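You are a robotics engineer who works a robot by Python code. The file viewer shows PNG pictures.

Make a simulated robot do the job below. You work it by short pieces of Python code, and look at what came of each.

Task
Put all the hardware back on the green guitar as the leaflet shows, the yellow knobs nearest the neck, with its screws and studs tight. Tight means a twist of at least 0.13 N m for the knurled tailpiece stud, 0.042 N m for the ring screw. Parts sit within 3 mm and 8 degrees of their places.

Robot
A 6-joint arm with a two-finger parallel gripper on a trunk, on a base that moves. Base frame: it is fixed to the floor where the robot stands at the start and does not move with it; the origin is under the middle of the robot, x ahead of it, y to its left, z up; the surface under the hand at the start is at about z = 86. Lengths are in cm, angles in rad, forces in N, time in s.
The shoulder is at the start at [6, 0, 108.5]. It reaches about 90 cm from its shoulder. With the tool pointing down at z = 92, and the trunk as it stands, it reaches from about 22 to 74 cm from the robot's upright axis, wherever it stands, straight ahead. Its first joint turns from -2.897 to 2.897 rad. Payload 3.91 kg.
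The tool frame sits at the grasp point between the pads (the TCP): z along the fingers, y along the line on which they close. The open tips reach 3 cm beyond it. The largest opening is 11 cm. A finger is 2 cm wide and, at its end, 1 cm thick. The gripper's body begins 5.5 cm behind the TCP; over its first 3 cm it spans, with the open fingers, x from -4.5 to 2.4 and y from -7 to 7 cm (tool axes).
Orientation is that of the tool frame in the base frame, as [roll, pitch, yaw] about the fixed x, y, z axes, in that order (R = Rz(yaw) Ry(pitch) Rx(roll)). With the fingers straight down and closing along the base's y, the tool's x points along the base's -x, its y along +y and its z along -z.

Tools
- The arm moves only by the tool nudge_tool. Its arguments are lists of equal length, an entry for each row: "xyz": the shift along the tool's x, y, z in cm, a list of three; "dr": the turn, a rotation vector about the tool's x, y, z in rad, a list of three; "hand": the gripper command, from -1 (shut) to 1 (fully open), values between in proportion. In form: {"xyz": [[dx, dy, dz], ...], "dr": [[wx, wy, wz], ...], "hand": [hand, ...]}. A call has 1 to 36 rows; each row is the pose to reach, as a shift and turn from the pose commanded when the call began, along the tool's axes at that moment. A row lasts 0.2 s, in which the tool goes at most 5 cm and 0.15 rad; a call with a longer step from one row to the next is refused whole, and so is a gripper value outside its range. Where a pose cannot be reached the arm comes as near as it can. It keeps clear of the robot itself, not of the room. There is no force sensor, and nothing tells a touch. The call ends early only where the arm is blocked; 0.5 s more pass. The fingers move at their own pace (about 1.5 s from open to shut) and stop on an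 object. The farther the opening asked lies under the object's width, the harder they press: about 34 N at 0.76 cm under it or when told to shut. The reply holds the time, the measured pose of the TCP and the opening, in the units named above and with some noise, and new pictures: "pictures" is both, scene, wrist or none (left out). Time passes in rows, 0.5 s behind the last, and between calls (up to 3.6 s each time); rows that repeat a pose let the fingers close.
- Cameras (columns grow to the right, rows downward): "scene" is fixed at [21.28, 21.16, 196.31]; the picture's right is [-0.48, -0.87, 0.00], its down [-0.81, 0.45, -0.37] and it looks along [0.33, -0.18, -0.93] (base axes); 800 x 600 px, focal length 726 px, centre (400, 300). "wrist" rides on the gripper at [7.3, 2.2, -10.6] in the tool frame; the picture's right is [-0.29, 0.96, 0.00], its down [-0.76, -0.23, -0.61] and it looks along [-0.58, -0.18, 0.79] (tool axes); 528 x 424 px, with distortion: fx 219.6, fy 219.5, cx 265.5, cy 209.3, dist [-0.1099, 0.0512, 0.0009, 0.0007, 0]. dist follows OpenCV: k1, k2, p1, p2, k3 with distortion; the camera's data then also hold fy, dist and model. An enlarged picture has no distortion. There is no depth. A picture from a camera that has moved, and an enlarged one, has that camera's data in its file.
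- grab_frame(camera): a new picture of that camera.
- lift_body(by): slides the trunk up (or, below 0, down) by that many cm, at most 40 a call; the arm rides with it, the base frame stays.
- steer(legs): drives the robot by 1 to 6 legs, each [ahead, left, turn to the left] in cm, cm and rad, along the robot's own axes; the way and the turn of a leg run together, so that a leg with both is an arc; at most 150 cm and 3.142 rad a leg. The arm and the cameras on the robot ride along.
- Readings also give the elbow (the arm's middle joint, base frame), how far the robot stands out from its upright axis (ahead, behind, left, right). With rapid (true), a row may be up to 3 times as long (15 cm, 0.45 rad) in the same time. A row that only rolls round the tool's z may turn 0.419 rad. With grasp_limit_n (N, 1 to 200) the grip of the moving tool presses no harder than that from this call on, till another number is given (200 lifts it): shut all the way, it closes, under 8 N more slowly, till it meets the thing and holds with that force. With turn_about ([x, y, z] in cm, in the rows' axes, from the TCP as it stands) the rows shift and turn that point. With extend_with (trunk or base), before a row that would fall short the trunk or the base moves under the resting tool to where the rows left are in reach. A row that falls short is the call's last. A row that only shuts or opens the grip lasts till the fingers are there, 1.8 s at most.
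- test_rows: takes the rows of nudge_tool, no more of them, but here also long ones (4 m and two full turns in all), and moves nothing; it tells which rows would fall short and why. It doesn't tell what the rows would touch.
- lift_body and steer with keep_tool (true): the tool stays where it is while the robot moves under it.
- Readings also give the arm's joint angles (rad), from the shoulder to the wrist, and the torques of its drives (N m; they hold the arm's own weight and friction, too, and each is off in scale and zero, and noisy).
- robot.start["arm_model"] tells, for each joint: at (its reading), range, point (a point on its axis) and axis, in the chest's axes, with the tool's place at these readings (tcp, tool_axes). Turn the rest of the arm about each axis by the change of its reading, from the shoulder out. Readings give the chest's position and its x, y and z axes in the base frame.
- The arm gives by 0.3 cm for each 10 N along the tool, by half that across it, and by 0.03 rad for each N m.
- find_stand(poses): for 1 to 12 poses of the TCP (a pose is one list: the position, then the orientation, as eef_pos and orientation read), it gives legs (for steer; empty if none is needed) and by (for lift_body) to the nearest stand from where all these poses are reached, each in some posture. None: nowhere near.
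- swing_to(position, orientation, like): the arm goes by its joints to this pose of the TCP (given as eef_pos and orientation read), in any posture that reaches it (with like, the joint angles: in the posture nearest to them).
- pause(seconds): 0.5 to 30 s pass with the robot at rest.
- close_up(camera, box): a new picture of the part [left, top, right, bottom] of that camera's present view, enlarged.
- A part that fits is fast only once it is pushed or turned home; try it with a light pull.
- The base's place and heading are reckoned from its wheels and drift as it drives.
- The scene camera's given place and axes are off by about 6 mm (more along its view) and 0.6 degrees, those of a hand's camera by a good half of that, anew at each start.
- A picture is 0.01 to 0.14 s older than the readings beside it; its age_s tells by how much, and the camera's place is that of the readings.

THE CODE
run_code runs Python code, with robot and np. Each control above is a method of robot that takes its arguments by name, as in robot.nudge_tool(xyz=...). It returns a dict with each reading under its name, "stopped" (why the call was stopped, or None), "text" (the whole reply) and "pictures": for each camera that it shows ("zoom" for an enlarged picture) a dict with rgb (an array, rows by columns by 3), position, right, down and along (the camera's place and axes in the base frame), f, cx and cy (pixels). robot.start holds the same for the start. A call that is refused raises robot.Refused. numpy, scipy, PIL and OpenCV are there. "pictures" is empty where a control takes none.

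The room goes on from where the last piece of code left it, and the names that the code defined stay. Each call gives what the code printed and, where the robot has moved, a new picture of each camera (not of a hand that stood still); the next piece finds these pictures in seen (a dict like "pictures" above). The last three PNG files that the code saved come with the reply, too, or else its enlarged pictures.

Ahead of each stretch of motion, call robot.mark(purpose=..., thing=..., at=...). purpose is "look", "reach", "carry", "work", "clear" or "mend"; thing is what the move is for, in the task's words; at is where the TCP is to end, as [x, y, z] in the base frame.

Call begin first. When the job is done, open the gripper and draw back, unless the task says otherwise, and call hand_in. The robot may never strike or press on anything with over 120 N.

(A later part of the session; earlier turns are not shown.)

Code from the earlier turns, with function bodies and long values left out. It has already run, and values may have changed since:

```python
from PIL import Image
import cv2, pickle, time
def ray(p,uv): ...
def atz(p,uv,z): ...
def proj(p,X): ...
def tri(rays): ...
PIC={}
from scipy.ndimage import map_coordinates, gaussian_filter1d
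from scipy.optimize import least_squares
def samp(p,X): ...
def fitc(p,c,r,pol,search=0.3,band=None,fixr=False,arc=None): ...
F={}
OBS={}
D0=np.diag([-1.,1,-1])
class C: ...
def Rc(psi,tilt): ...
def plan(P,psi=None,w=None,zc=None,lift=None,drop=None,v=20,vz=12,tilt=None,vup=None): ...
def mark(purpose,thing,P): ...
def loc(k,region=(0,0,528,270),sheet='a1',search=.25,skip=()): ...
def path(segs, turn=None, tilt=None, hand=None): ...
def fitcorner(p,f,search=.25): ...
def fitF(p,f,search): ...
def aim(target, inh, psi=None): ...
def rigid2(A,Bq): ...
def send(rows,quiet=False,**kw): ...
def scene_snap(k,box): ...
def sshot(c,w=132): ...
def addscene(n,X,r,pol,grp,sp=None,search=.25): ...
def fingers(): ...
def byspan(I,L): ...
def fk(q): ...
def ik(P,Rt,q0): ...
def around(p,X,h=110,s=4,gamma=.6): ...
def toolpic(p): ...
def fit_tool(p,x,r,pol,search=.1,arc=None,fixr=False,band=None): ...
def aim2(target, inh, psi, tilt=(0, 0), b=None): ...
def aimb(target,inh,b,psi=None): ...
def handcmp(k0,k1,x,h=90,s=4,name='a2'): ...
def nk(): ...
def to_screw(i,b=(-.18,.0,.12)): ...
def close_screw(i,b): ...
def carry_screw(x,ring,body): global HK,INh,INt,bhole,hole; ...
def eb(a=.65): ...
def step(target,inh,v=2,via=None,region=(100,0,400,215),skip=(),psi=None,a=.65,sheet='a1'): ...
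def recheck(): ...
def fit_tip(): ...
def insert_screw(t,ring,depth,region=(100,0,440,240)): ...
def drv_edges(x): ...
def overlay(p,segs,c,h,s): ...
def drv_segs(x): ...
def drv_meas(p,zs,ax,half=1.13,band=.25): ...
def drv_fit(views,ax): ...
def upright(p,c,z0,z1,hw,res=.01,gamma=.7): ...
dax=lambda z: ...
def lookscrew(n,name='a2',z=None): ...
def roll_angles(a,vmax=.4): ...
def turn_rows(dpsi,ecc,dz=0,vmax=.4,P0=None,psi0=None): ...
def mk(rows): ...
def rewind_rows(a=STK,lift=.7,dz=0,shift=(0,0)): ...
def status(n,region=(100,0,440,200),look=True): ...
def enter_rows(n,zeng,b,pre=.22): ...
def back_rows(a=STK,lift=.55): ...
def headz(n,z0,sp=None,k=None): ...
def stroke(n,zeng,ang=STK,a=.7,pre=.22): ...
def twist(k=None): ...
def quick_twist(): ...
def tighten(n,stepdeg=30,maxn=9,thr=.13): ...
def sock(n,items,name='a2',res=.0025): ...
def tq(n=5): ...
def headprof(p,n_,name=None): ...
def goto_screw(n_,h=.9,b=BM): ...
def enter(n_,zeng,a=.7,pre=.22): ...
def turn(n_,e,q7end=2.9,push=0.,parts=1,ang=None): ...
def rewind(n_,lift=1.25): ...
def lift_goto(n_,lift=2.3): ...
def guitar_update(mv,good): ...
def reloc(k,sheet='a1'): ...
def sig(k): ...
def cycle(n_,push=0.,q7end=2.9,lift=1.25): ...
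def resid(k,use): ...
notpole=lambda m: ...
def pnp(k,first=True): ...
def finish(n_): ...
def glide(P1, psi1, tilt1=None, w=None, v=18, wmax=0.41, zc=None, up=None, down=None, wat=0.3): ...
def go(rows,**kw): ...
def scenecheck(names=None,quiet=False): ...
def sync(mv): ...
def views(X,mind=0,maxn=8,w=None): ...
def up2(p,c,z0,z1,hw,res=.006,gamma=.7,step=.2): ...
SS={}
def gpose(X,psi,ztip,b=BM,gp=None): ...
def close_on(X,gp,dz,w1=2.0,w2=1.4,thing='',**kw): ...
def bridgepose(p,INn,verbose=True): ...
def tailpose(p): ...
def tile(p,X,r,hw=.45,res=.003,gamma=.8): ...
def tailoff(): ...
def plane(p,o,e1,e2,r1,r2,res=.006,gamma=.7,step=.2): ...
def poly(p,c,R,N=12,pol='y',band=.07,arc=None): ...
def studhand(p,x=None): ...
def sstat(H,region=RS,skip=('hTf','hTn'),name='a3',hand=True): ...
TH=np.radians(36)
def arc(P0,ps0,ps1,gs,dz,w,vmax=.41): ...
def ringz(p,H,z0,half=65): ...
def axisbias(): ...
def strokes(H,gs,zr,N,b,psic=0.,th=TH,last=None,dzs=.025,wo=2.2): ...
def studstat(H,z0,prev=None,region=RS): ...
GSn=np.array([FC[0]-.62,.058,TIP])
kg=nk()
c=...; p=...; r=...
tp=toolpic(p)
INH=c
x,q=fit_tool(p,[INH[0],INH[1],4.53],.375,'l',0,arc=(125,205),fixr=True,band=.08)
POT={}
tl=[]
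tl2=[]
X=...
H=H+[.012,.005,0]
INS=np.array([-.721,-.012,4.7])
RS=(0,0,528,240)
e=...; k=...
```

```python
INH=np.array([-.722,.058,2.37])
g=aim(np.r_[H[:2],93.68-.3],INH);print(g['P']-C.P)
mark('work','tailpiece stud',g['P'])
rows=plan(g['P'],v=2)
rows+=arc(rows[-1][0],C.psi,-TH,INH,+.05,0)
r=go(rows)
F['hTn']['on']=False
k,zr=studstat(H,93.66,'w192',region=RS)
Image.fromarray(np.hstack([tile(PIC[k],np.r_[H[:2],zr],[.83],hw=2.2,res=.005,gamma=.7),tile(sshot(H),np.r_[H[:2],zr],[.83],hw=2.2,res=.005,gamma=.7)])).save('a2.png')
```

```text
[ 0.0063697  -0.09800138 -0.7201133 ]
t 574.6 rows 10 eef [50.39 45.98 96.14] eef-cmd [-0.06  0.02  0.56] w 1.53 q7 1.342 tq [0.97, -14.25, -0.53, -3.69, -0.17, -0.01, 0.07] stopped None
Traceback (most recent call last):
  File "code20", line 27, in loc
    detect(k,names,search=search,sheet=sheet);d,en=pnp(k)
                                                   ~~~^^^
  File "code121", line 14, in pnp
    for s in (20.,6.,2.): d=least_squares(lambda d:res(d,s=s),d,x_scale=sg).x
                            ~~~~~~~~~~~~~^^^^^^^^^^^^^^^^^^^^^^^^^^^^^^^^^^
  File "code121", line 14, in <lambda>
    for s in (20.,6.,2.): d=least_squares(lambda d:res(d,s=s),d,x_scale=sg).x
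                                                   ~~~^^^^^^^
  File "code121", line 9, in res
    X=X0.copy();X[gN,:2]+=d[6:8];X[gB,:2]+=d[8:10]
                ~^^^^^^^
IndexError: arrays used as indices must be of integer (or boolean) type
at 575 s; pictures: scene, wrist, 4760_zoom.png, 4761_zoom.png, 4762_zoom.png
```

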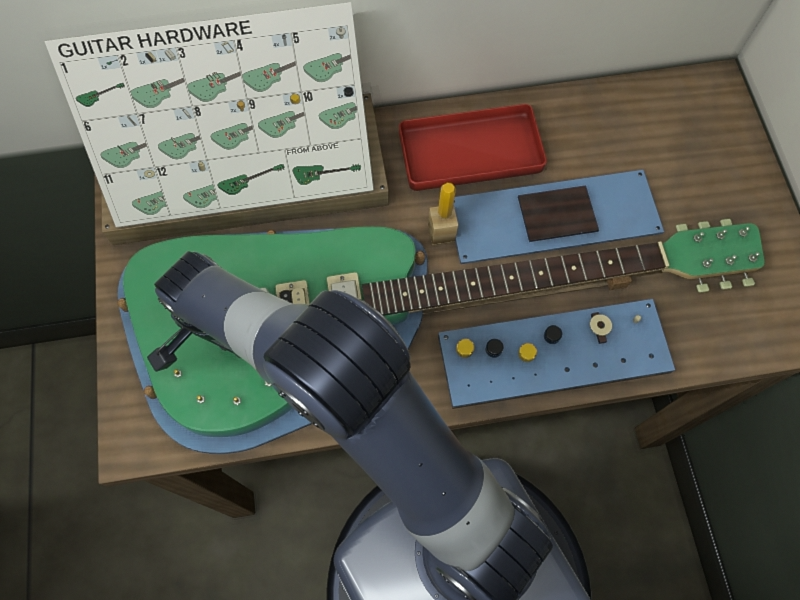

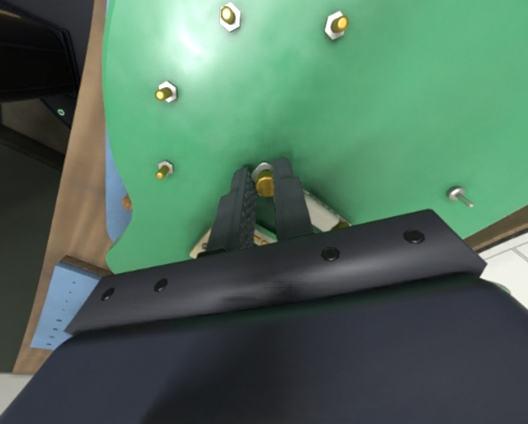

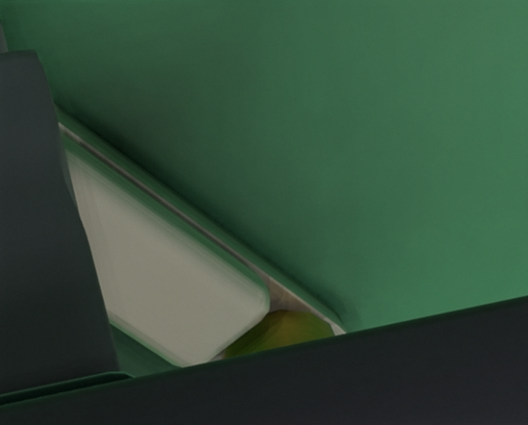

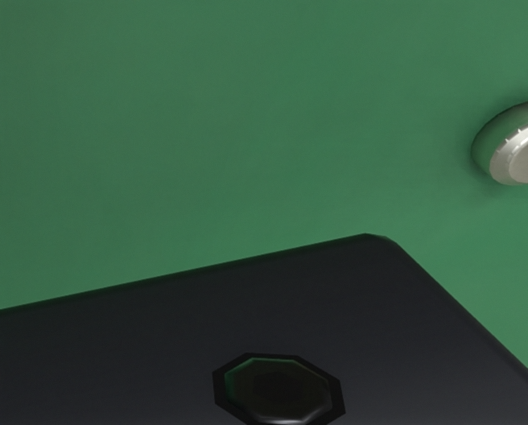

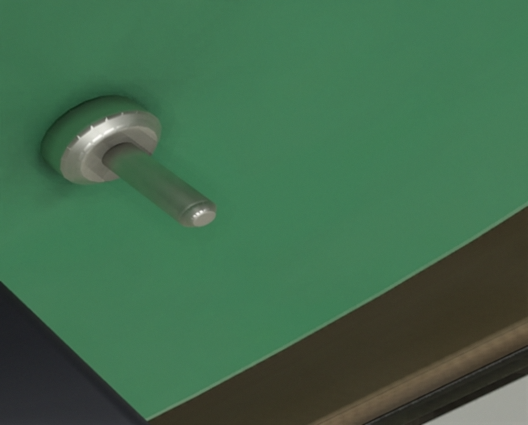

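```python
def hexfit(p,c,apo=.5,ph=np.radians(30),search=.2,free=False):
    c=np.array(c,float);w=np.array([.6,-.2,.6])
    def pts_of(c,band):
        out=[]
        for i in range(6):
            a=ph+i*np.pi/3;nn=np.array([np.cos(a),np.sin(a),0]);t=np.array([-nn[1],nn[0],0])
            ts=np.linspace(-.22,.22,14);rs=apo+np.linspace(-band,band,41)
            X=c+ts[:,None,None]*t+rs[None,:,None]*nn
            s=samp(p,X)@w;g=-gaussian_filter1d(s,2.,axis=1,order=1,mode='nearest');j=g[:,2:-2].argmax(1)+2;m=np.arange(14)
            y0,y1,y2=g[m,j-1],g[m,j],g[m,j+1];dj=np.clip(.5*(y0-y2)/np.minimum(y0-2*y1+y2,-1e-9),-1,1)
            for q in m: out.append((*(c+ts[q]*t+(rs[j[q]]+dj[q]*(rs[1]-rs[0]))*nn)[:2],nn[0],nn[1],y1[q]))
        return np.array(out)
    if search>0:
        res=.02;hs=int(.7/res)+int(search/res);g=np.arange(-hs,hs+1)*res;kk=np.arange(-int(.7/res),int(.7/res)+1)*res
        im=(samp(p,np.stack(np.broadcast_arrays(c[0]+g[:,None],c[1]+g[None,:],c[2]),-1))@w).astype(np.float32)
        D=np.max([kk[:,None]*np.cos(ph+i*np.pi/3)+kk[None,:]*np.sin(ph+i*np.pi/3) for i in range(6)],0)
        a=((D<apo)&(D>apo-.1))*1.;b=((D>=apo)&(D<apo+.1))*1.
        sc=cv2.matchTemplate(im,(a/a.sum()-b/b.sum()).astype(np.float32),cv2.TM_CCORR);i,j=np.unravel_index(sc.argmax(),sc.shape);c[0]+=g[i+len(kk)//2];c[1]+=g[j+len(kk)//2]
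    for it in range(2):
        A=pts_of(c,.06);ok=A[:,4]>.3*np.percentile(A[:,4],80)
        f=lambda x:((A[ok,:2]-x[:2])*A[ok,2:4]).sum(1)-x[2]
        x=least_squares(f,[c[0],c[1],apo],loss='cauchy',f_scale=.006).x;c[:2]=x[:2]
    return dict(c=c,r=x[2],inl=float((np.abs(f(x))<.015).sum()/len(A)),con=float(np.median(A[ok,4])*6.3))
tl=[];NUT={}
for m in POT:
    X=POT[m].copy();X[2]=92.17;rays=[];row=[]
    for kk,pp in(('s',SS[m]),('w190',PIC['w190']),('w192',PIC['w192'])):
        q=hexfit(pp,X);print(m,kk,q['c'].round(3),round(q['r'],3),round(q['inl'],2));rays.append(ray(pp,proj(pp,q['c'])));row.append(tile(pp,q['c'],[.3,q['r']],hw=.75,res=.005))
    T_=tri(rays);print('  ',T_);NUT[m]=T_[0];tl.append(np.vstack(row))
Image.fromarray(np.hstack(tl)).save('a1.png')
```

```text
pot0 s [44.639 41.655 92.17 ] 0.507 0.75
pot0 w190 [44.613 41.654 92.17 ] 0.505 1.0
pot0 w192 [44.616 41.668 92.17 ] 0.504 1.0
   (array([44.61689746, 41.65973202, 92.20894079]), [0.014, 0.007, 0.012])
pot1 s [42.622 46.538 92.17 ] 0.506 0.83
pot1 w190 [42.595 46.561 92.17 ] 0.505 0.81
pot1 w192 [42.593 46.576 92.17 ] 0.505 0.8
   (array([42.59869885, 46.53778595, 92.26689712]), [0.017, 0.002, 0.015])
pot2 s [43.7   51.731 92.17 ] 0.507 0.81
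pot2 w190 [43.682 51.775 92.17 ] 0.505 0.82
pot2 w192 [43.677 51.792 92.17 ] 0.505 0.82
   (array([43.67438474, 51.70964571, 92.29170533]), [0.011, 0.006, 0.009])
pot3 s [48.179 54.845 92.17 ] 0.509 0.8
pot3 w190 [48.184 54.891 92.17 ] 0.511 0.68
pot3 w192 [48.177 54.907 92.17 ] 0.511 0.64
   (array([48.1472847 , 54.8176468 , 92.27427507]), [0.003, 0.008, 0.006])
at 575 s; pictures: a1.png
```

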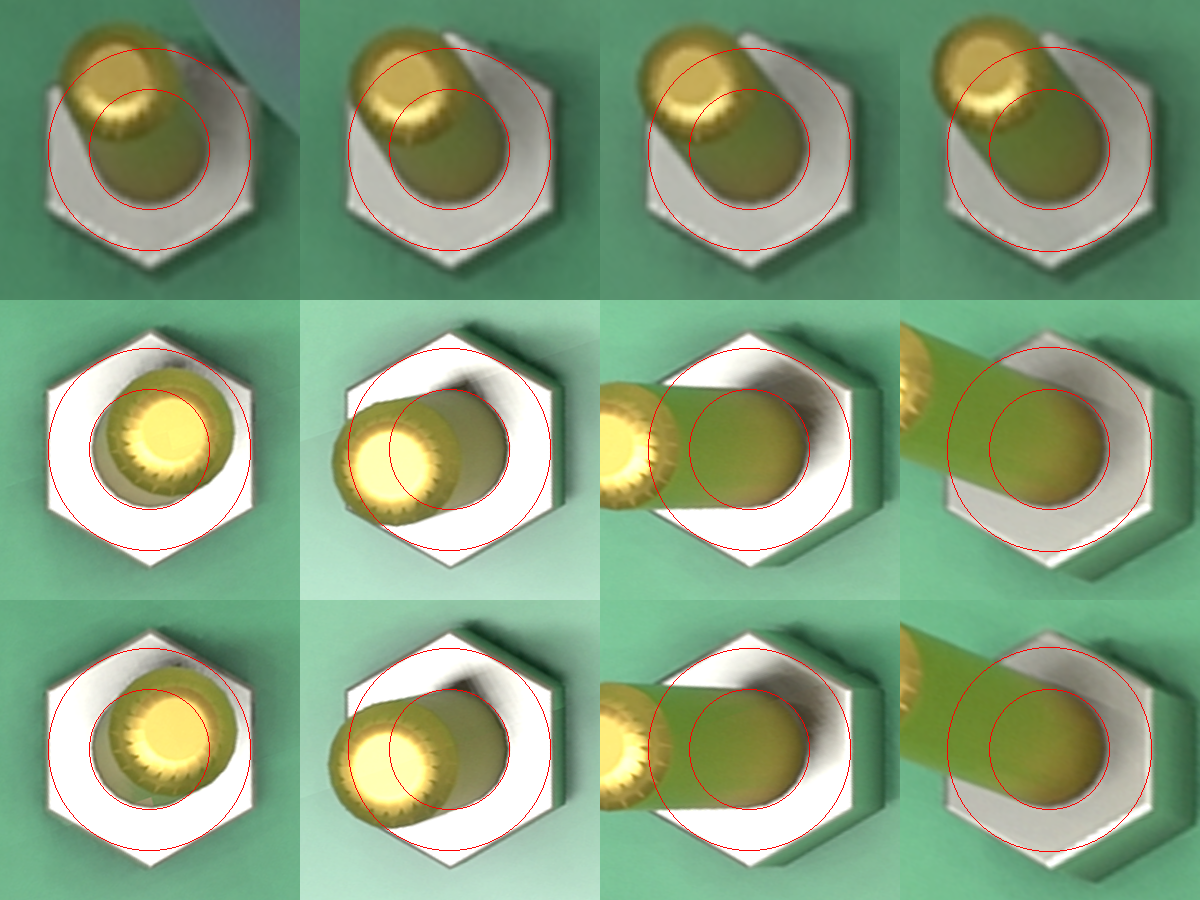

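```python
def fitF(p,f,search):
    if 'sg' in f: return fitcorner(p,f,search)
    if f.get('hex'): return hexfit(p,f['X'],search=search)
    return fitc(p,f['X'],f['r'],f['pol'],search,arc=f.get('arc'))
for m in POT:
    X=POT[m].copy();X[2]=92.225;q=hexfit(SS[m],X)
    F[m]=dict(X=q['c'],r=.505,pol='l',grp='nut',on=True,hex=True);OBS['s0'][m]=dict(q=proj(PIC['s0'],q['c']),r=q['r'],inl=1.);print(m,q['c'].round(3))
GEXTRA=list(POT)
def scenecheck(names=None,quiet=False):
    out={};names=names or [m for m,f in F.items() if f['on'] and f.get('r') and 'sg' not in f]
    cache=[]
    for m in names:
        f=F[m];sp=None
        for c0,s in cache:
            q=proj(s,f['X'])
            if 60<q[0]<s['rgb'].shape[1]-60 and 60<q[1]<s['rgb'].shape[0]-60: sp=s;break
        if sp is None: sp=sshot(f['X']);cache.append((f['X'],sp))
        try: q=fitF(sp,f,.3)
        except Exception as ex: q=None
        if q is None or q['inl']<.7 or abs(q['r']-f['r'])>.03: continue
        o=OBS['s0'].get(m)
        ref=atz(PIC['s0'],o['q'],f['X'][2]) if o is not None and 'q' in o and m[:2] not in('nq','yk','yc') else f['X']
        out[m]=(q['c']-ref)[:2]
        if not quiet: print(m,f['X'].round(2),'moved',out[m].round(3),'r %.3f inl %.2f'%(q['r'],q['inl']))
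    return out
reloc('w192',sheet=None)
k,zr=studstat(H,93.66,'w192',region=RS)
Image.fromarray(tile(PIC[k],np.r_[H[:2],zr],[.83],hw=2.2,res=.005,gamma=.7)).save('a2.png')
```

```text
pot0 [44.623 41.648 92.225]
pot1 [42.607 46.528 92.225]
pot2 [43.684 51.718 92.225]
pot3 [48.161 54.83  92.225]
w192 21 med 0.005 [ 0.0953 -0.1485  0.0151 -0.0013 -0.0014  0.0011]
w192 TCP [50.369 45.275 96.453] psi 0.6259 tilt [0.0033 0.0028] | bias [-0.083  0.037  0.208] [ 0.0013  0.0008 -0.0024]
{'nq1': 0.003, 'nq2': 0.0, 'nq3': 0.004, 'nq4': 0.003, 'nq5': 0.002, 'yk0': 0.009, 'yc0': 0.006, 'yk1': 0.007, 'yc1': 0.004, 'yk2': 0.006, 'yc2': 0.007, 'yk3': 0.005, 'yc3': 0.007, 'yk4': 0.007, 'yc4': 0.007, 'yk5': 0.006, 'yc5': 0.007, 'pot0': 0.001, 'pot1': 0.002, 'pot2': 0.003, 'pot3': 0.004}
w194 4 marks, med 0.002 dx [-0.058 -0.165  0.024] [-0.0009  0.0002  0.0101]
w194 TCP [50.269 46.013 96.007] psi -0.6121 tilt [ 0.0002 -0.0032] | bias [-0.18   0.053  0.43 ] [-0.0018 -0.0053  0.0163]
   ring z 93.673 gap 0.463 phase 3.6 lat -0.019 inl 0.51 | stud axis in hand [-0.712  0.091  2.336] axis bias [-0.181  0.054  0.43 ]
at 575 s; pictures: a3.png, a2.png
```

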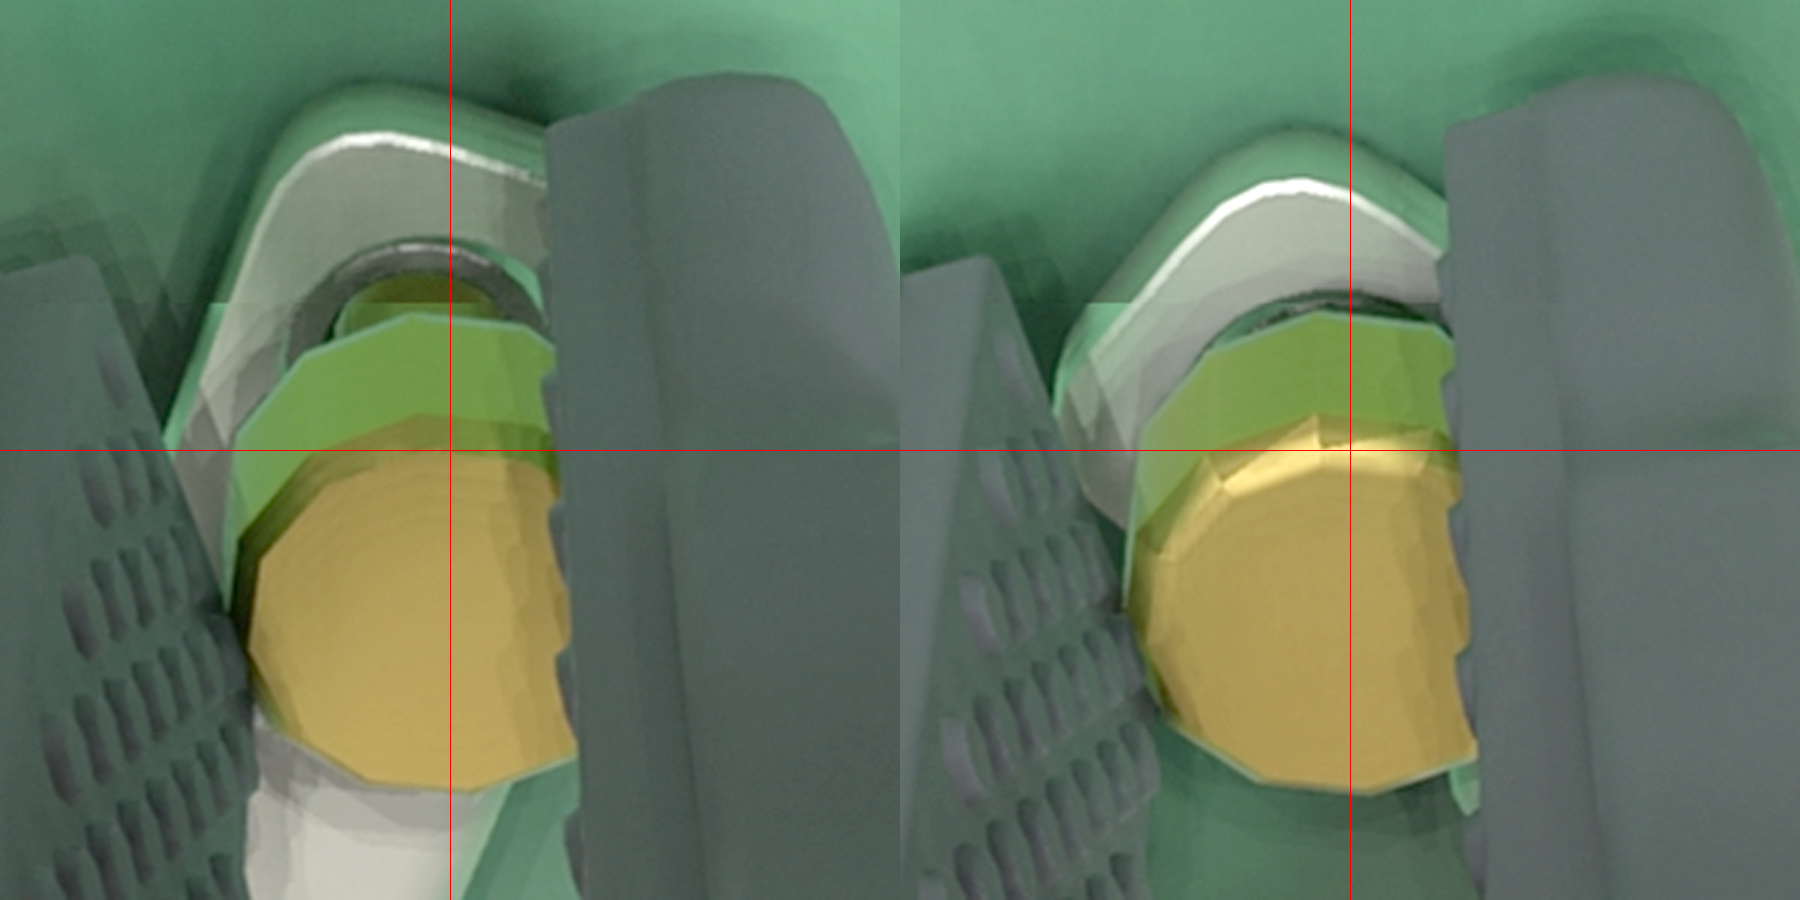

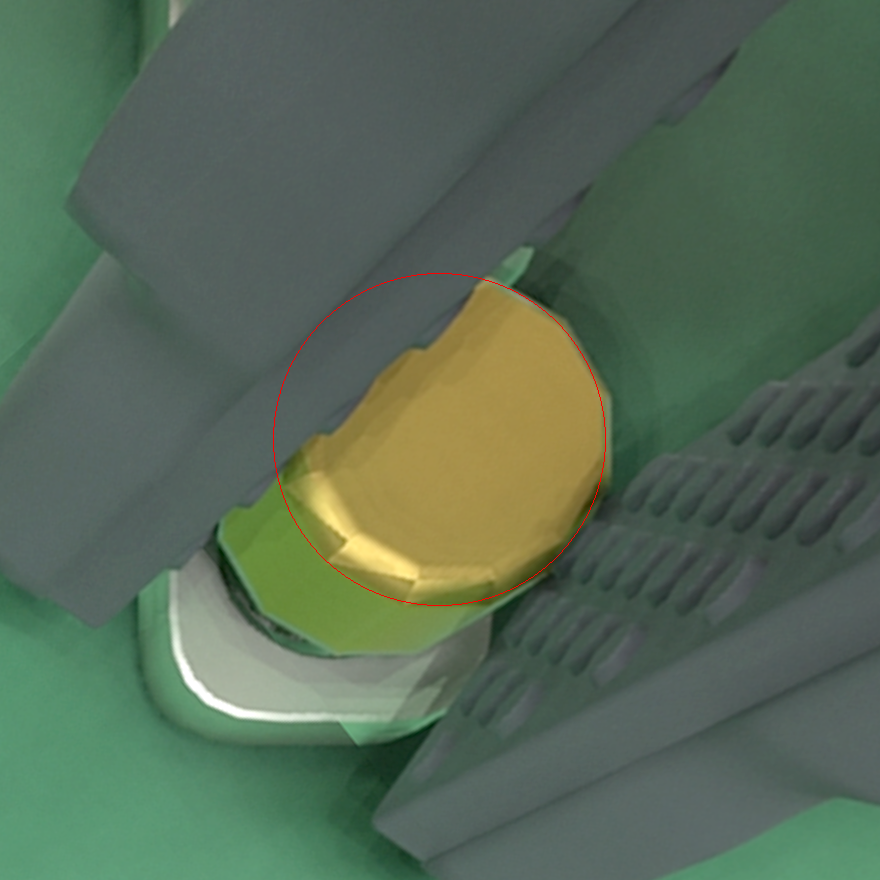

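```python
GSn2=np.array([-.78,.058,2.367]);TOT=72
for i in range(2):
    prev=k;r=go(strokes(H,GSn2,zr-.02*(i==0),3,(-.14,.06,.17),dzs=.025));TOT+=216;k,zr=studstat(H,zr-.07,prev,region=RS)
```

```text
t 583.2 rows 35 eef [50.4  45.94 95.97] eef-cmd [-0.04 -0.12  0.19] w 1.52 q7 1.354 tq [-1.14, -18.1, -0.6, -6.34, 0.47, -0.71, -0.04] stopped None
w195 4 marks, med 0.004 dx [-0.16  -0.173 -0.096] [0.0001 0.0007 0.0292]
w195 TCP [50.271 46.041 95.938] psi -0.6028 tilt [-0.0043 -0.0017] | bias [-0.165 -0.014  0.161] [-0.0063 -0.0037  0.0255]
   ring z 93.604 gap 0.394 phase 26.6 lat -0.017 inl 0.56 | stud axis in hand [-0.724  0.069  2.336] axis bias [-0.165 -0.013  0.161]
t 591.8 rows 35 eef [50.32 46.01 95.8 ] eef-cmd [-0.11 -0.05  0.07] w 1.57 q7 1.356 tq [-1.21, -17.74, -0.23, -7.15, 0.64, -0.69, 0.0] stopped None
w196 4 marks, med 0.002 dx [-0.109 -0.122 -0.063] [-0.0005  0.0004  0.0161]
w196 TCP [50.24  46.052 95.816] psi -0.6151 tilt [-0.0033  0.0003] | bias [-0.196 -0.003  0.087] [-0.0053 -0.0018  0.0132]
   ring z 93.526 gap 0.316 phase 17.6 lat -0.019 inl 0.57 | stud axis in hand [-0.76   0.088  2.29 ] axis bias [-0.196 -0.002  0.087]
at 592 s; pictures: scene, wrist, a3.png
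```

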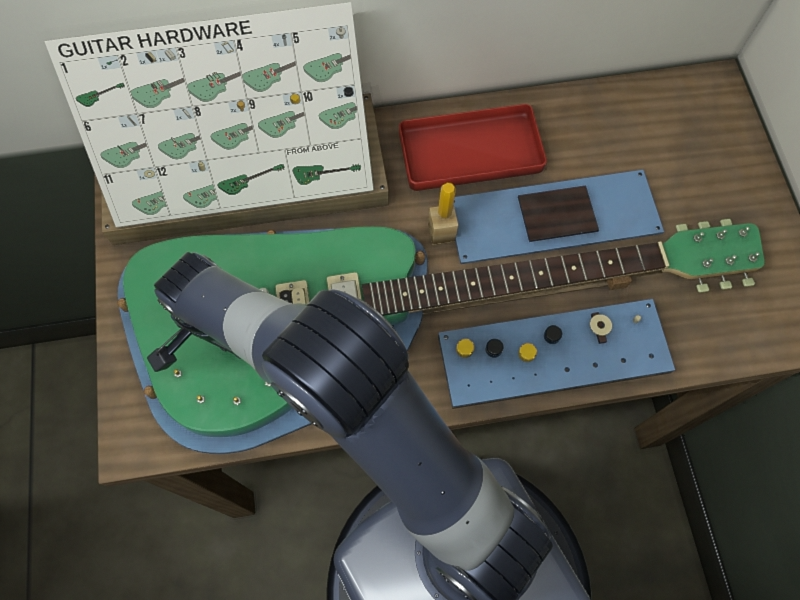

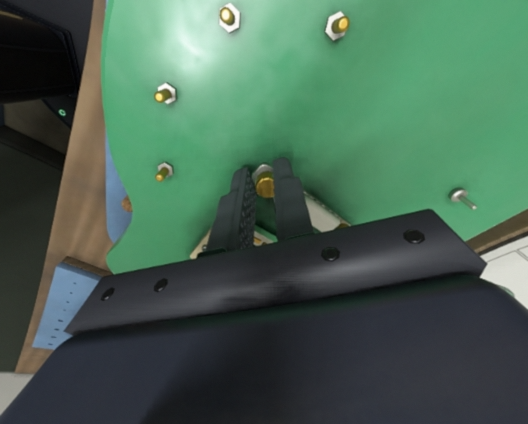

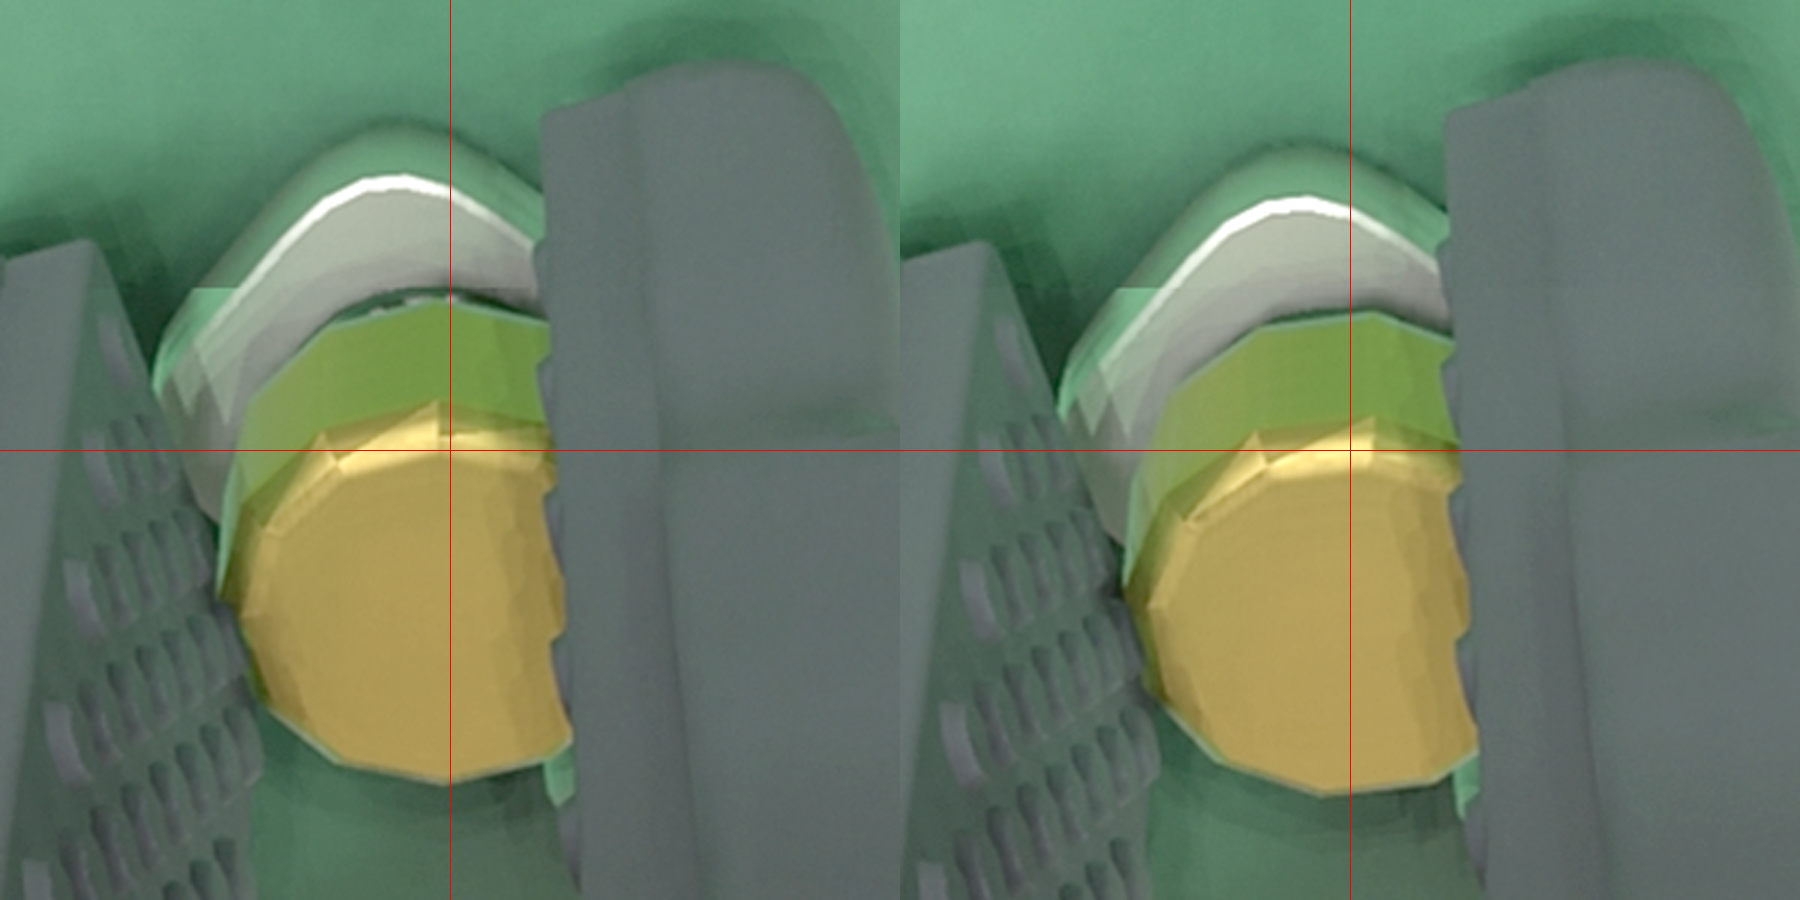

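```python
TH2=np.radians(33)
for i in range(3):
    prev=k;r=go(strokes(H,GSn2+[-.01,0,0],zr,3,(-.15,.08,.15),th=TH2,dzs=.023));TOT+=198;k,zr=studstat(H,zr-.07,prev,region=RS)
    if r['joint torques'][6]>.14 or r['stopped']: break
print(TOT)
```

```text
t 601.0 rows 35 eef [50.35 45.94 95.72] eef-cmd [-0.07 -0.07  0.04] w 1.57 q7 1.288 tq [-0.12, -19.34, -0.51, -6.78, 0.28, -0.29, 0.03] stopped None
w197 4 marks, med 0.003 dx [-0.171 -0.25  -0.137] [-0.0008  0.0007  0.0228]
w197 TCP [50.282 45.974 95.734] psi -0.5543 tilt [0.002  0.0077] | bias [-0.134 -0.034  0.057] [0.     0.0057 0.0217]
   ring z 93.448 gap 0.238 phase 29.6 lat -0.012 inl 0.54 | stud axis in hand [-0.708  0.086  2.28 ] axis bias [-0.134 -0.033  0.057]
t 609.9 rows 35 eef [50.36 45.96 95.94] eef-cmd [-0.05 -0.05  0.34] w 1.57 q7 1.3 tq [-0.35, -15.91, -0.36, -5.64, 0.16, -0.04, 0.04] stopped None
w198 4 marks, med 0.002 dx [-0.079 -0.2   -0.015] [-0.0008  0.0003  0.0121]
w198 TCP [50.251 45.99  95.861] psi -0.5673 tilt [ 0.0005 -0.002 ] | bias [-0.165 -0.018  0.263] [-0.0014 -0.004   0.0087]
   ring z 93.385 gap 0.175 phase 10.6 lat -0.023 inl 0.57 | stud axis in hand [-0.721  0.088  2.478] axis bias [-0.165 -0.018  0.263]
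t 618.5 rows 35 eef [50.23 46.06 95.59] eef-cmd [-0.19  0.05  0.06] w 1.57 q7 1.297 tq [-0.3, -18.17, -0.42, -6.93, 0.36, -0.49, 0.04] stopped None
w199 4 marks, med 0.003 dx [-0.114 -0.229 -0.112] [-0.0005  0.0004  0.0154]
w199 TCP [50.215 46.022 95.648] psi -0.5600 tilt [-0.0026  0.001 ] | bias [-0.201  0.014  0.113] [-0.0046 -0.001   0.016 ]
   ring z 93.312 gap 0.102 phase 21.0 lat -0.013 inl 0.56 | stud axis in hand [-0.772  0.085  2.336] axis bias [-0.201  0.015  0.113]
1098
at 618 s; pictures: scene, wrist, a3.png
```

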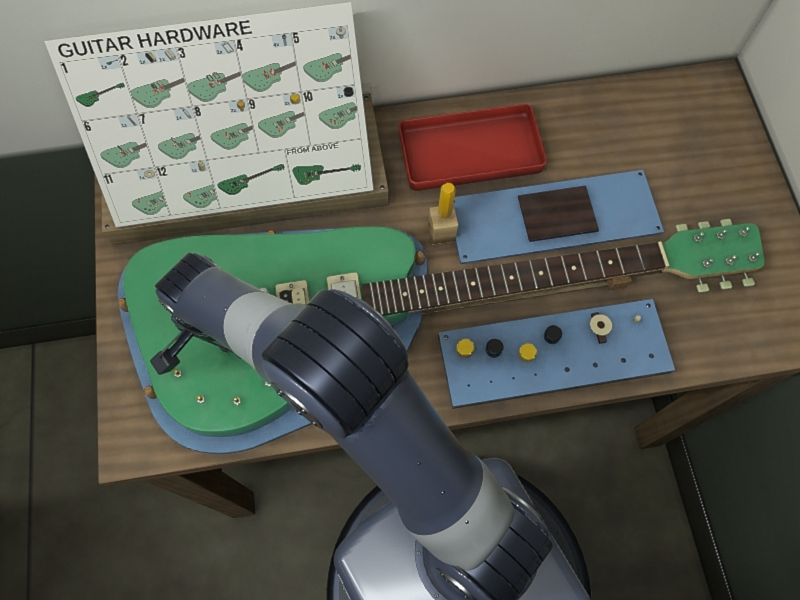

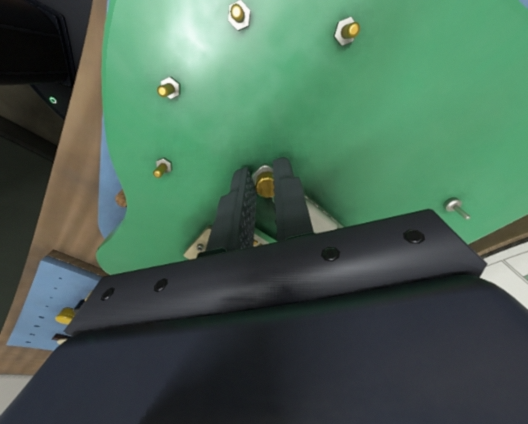

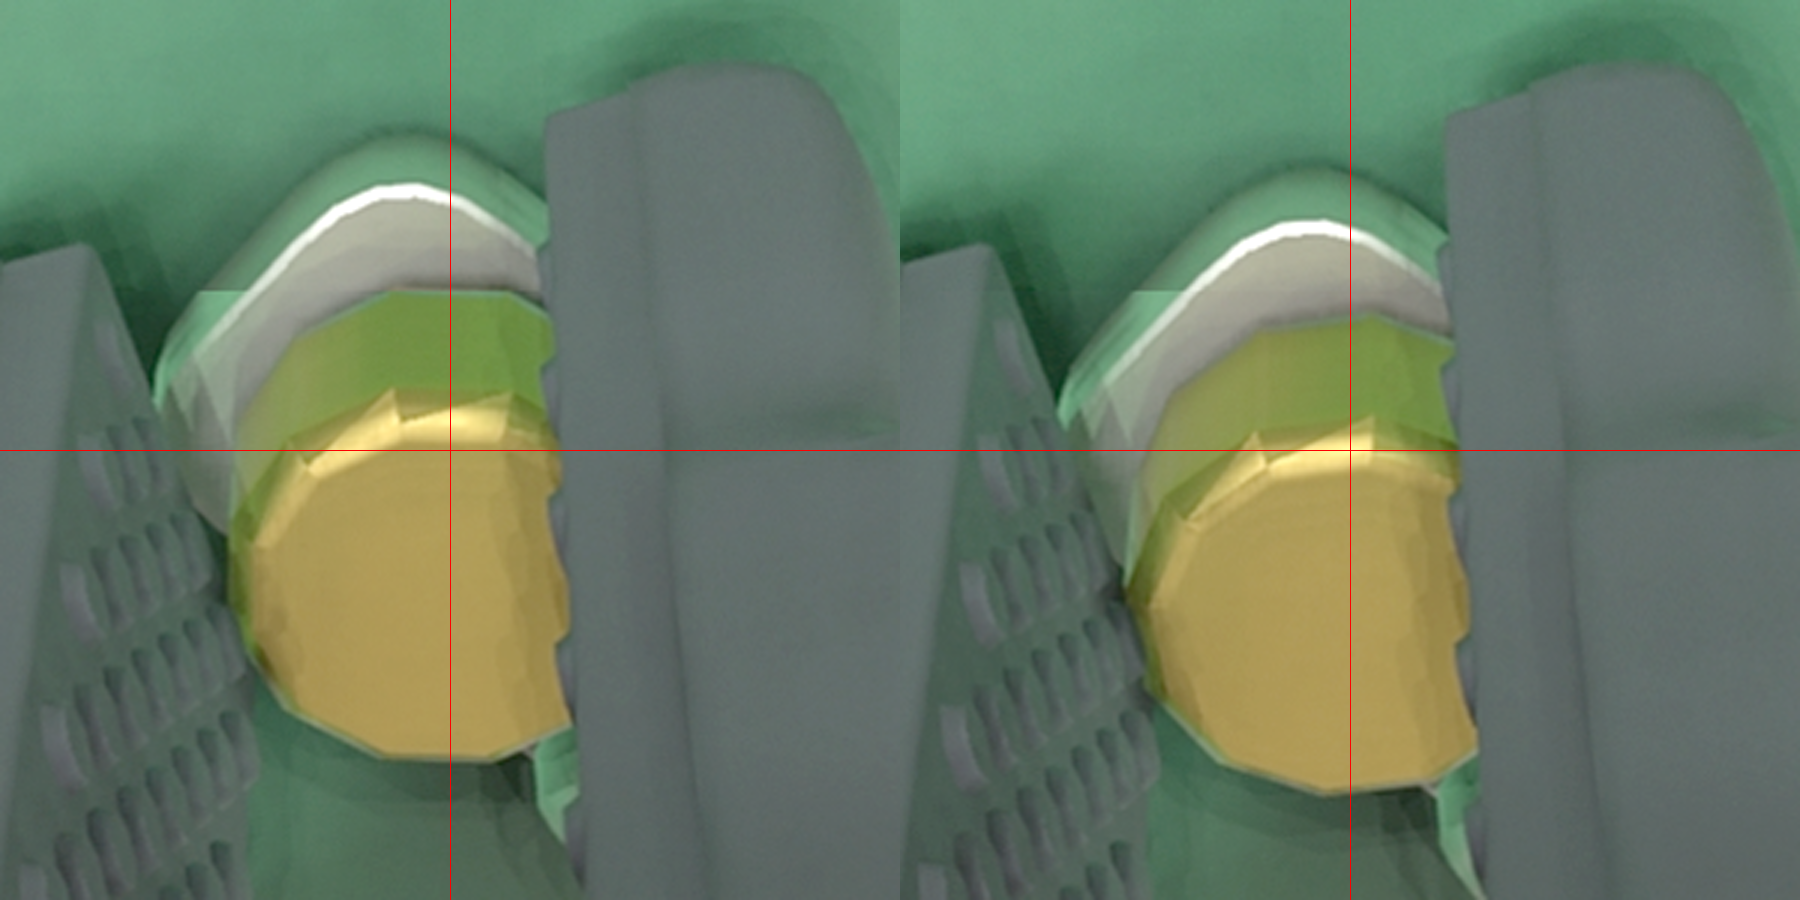

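```python
TH3=np.radians(31)
for N in(3,1,1,1):
    prev=k;r=go(strokes(H,GSn2+[-.02,0,0],max(zr,93.2),N,(-.15,.06,.15),th=TH3,dzs=.02));TOT+=62*N;k,zr=studstat(H,zr-.02*N,prev,region=RS)
    if r['joint torques'][6]>.14 or r['stopped']: break
print(TOT)
```

```text
t 627.6 rows 35 eef [50.22 46.02 95.55] eef-cmd [-0.17  0.01  0.08] w 1.54 q7 1.264 tq [-0.73, -16.35, -0.43, -6.16, 0.21, -0.26, 0.03] stopped None
w200 4 marks, med 0.003 dx [-0.136 -0.153  0.   ] [-0.0003  0.0005  0.0094]
w200 TCP [50.204 45.988 95.621] psi -0.5361 tilt [-0.0012  0.001 ] | bias [-0.189 -0.022  0.15 ] [-0.0031 -0.001   0.0049]
   ring z 93.252 gap 0.042 phase 14.9 lat -0.026 inl 0.56 | stud axis in hand [-0.767  0.098  2.369] axis bias [-0.189 -0.022  0.15 ]
t 630.6 rows 11 eef [50.2  46.04 95.54] eef-cmd [-0.2   0.03  0.09] w 1.57 q7 1.262 tq [-1.05, -17.59, -0.41, -6.56, 0.35, -0.29, 0.02] stopped None
w201 4 marks, med 0.003 dx [-0.091 -0.227  0.001] [-0.0005  0.0003  0.0199]
w201 TCP [50.183 45.999 95.605] psi -0.5250 tilt [0.0021 0.0009] | bias [-0.211 -0.011  0.154] [ 0.0002 -0.0011  0.016 ]
   ring z 93.220 gap 0.010 phase 12.0 lat -0.019 inl 0.63 | stud axis in hand [-0.796  0.084  2.383] axis bias [-0.211 -0.01   0.154]
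t 633.8 rows 11 eef [50.3  45.96 95.59] eef-cmd [-0.09 -0.05  0.17] w 1.57 q7 1.267 tq [-1.92, -17.52, -0.38, -6.0, 0.68, 0.02, 0.09] stopped None
w202 4 marks, med 0.003 dx [-0.011 -0.219 -0.084] [-0.0004 -0.      0.0023]
w202 TCP [50.229 45.991 95.569] psi -0.5401 tilt [-0.0038 -0.0004] | bias [-0.164 -0.019  0.151] [-0.0058 -0.0024  0.0009]
   ring z 93.221 gap 0.011 phase 8.5 lat -0.016 inl 0.53 | stud axis in hand [-0.741  0.089  2.35 ] axis bias [-0.164 -0.019  0.151]
t 637.2 rows 11 eef [50.26 45.92 95.65] eef-cmd [-0.13 -0.09  0.23] w 1.57 q7 1.255 tq [-0.61, -17.14, -0.46, -5.74, 0.59, -0.43, 0.2] stopped None
w203 3 marks, med 0.003 dx [-0.237 -0.077 -0.025] [-0.0001  0.001   0.0213]
w203 TCP [50.19  45.978 95.628] psi -0.5137 tilt [-0.0008  0.0021] | bias [-0.203 -0.032  0.208] [-0.0027  0.0001  0.0273]
   ring z 93.218 gap 0.008 phase 23.3 lat -0.025 inl 0.57 | stud axis in hand [-0.78   0.097  2.409] axis bias [-0.204 -0.031  0.208]
1470
at 637 s; pictures: scene, wrist, a3.png
```

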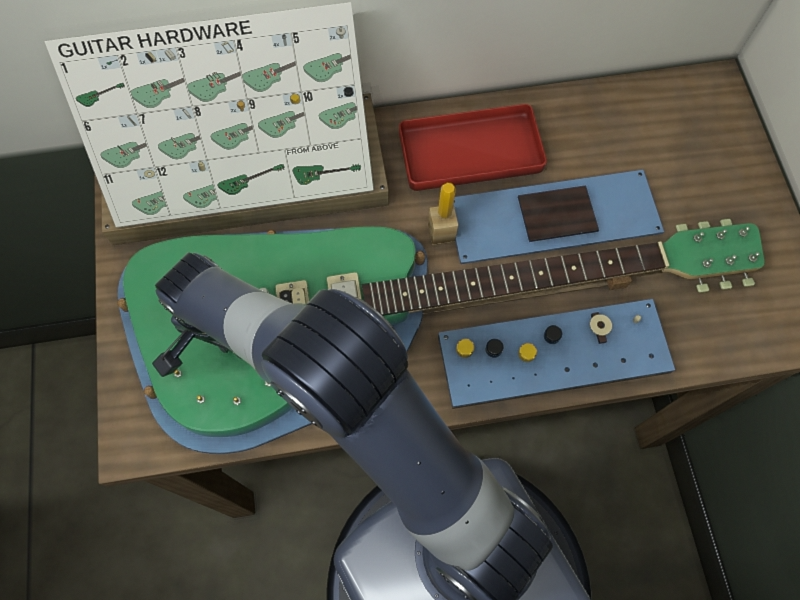

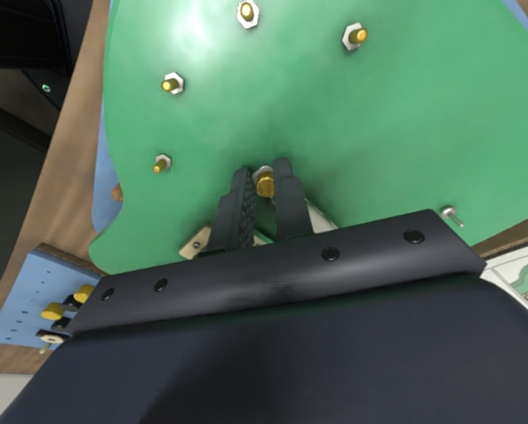

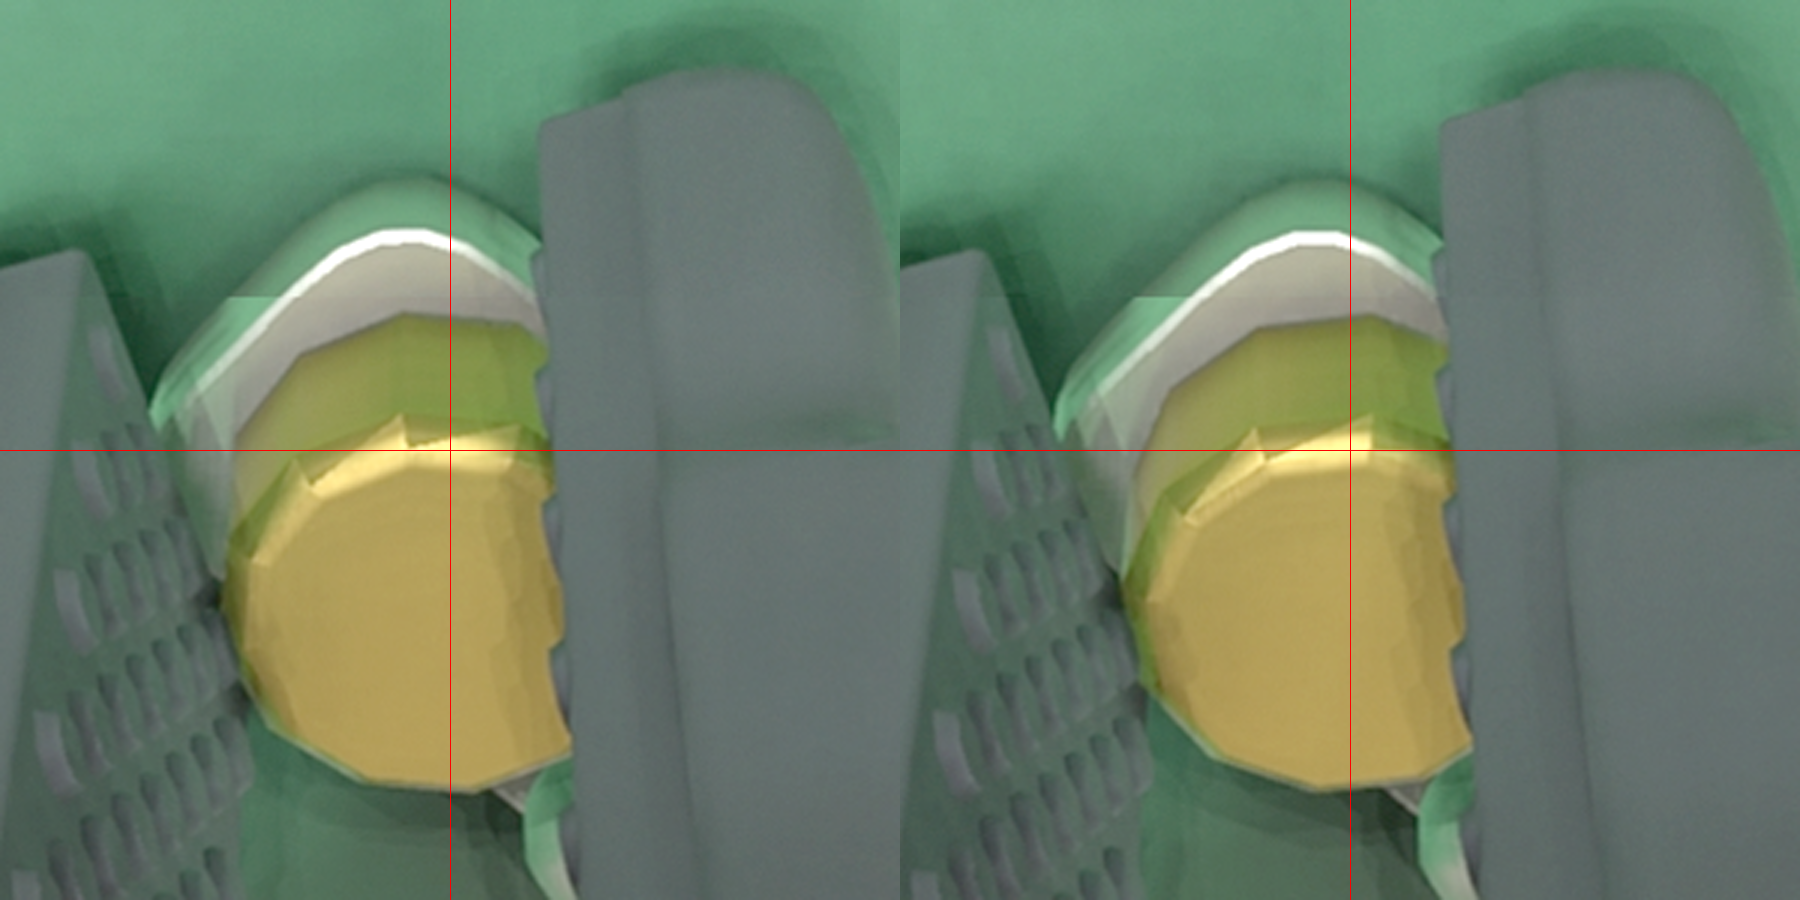

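```python
prev=k;r=go(strokes(H,np.array([-.72,.075,2.33]),93.21,1,(-.16,.04,.15),th=np.radians(22),last=np.radians(22),dzs=.0));k,zr=studstat(H,93.21,prev,region=RS)
prev=k;r=go(arc(C.P,C.psi,C.psi-np.radians(20),np.array([-.72,.075,2.33]),0,0,vmax=.2));k,zr=studstat(H,93.21,prev,region=RS)
```

```text
t 640.3 rows 11 eef [50.26 45.62 95.58] eef-cmd [-0.12  0.01  0.19] w 1.5 q7 0.707 tq [0.56, -16.48, -0.39, -4.71, 0.17, -0.09, 0.17] stopped None
w204 7 marks, med 0.003 dx [ 0.087 -0.053 -0.119] [0.0001 0.0004 0.0009]
w204 TCP [50.292 45.591 95.576] psi 0.0079 tilt [-0.0022 -0.0001] | bias [-0.084 -0.022  0.185] [-0.0042 -0.0021  0.0079]
   ring z 93.191 gap -0.019 phase 11.0 lat 0.009 inl 0.45 | stud axis in hand [-0.62   0.087  2.385] axis bias [-0.085 -0.022  0.185]
t 641.0 rows 2 eef [50.38 45.79 95.55] eef-cmd [-0.03 -0.06  0.16] w 1.54 q7 1.061 tq [0.4, -16.43, -0.49, -5.0, 0.33, -0.08, 0.24] stopped None
w205 4 marks, med 0.009 dx [-0.073 -0.249 -0.066] [-0.0028  0.0006  0.014 ]
w205 TCP [50.253 45.812 95.565] psi -0.3317 tilt [-0.0015 -0.0008] | bias [-0.157 -0.04   0.174] [-0.0035 -0.0028  0.0174]
   ring z 93.201 gap -0.009 phase 10.5 lat -0.009 inl 0.59 | stud axis in hand [-0.664  0.091  2.365] axis bias [-0.158 -0.04   0.174]
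at 641 s; pictures: scene, wrist, a3.png
```

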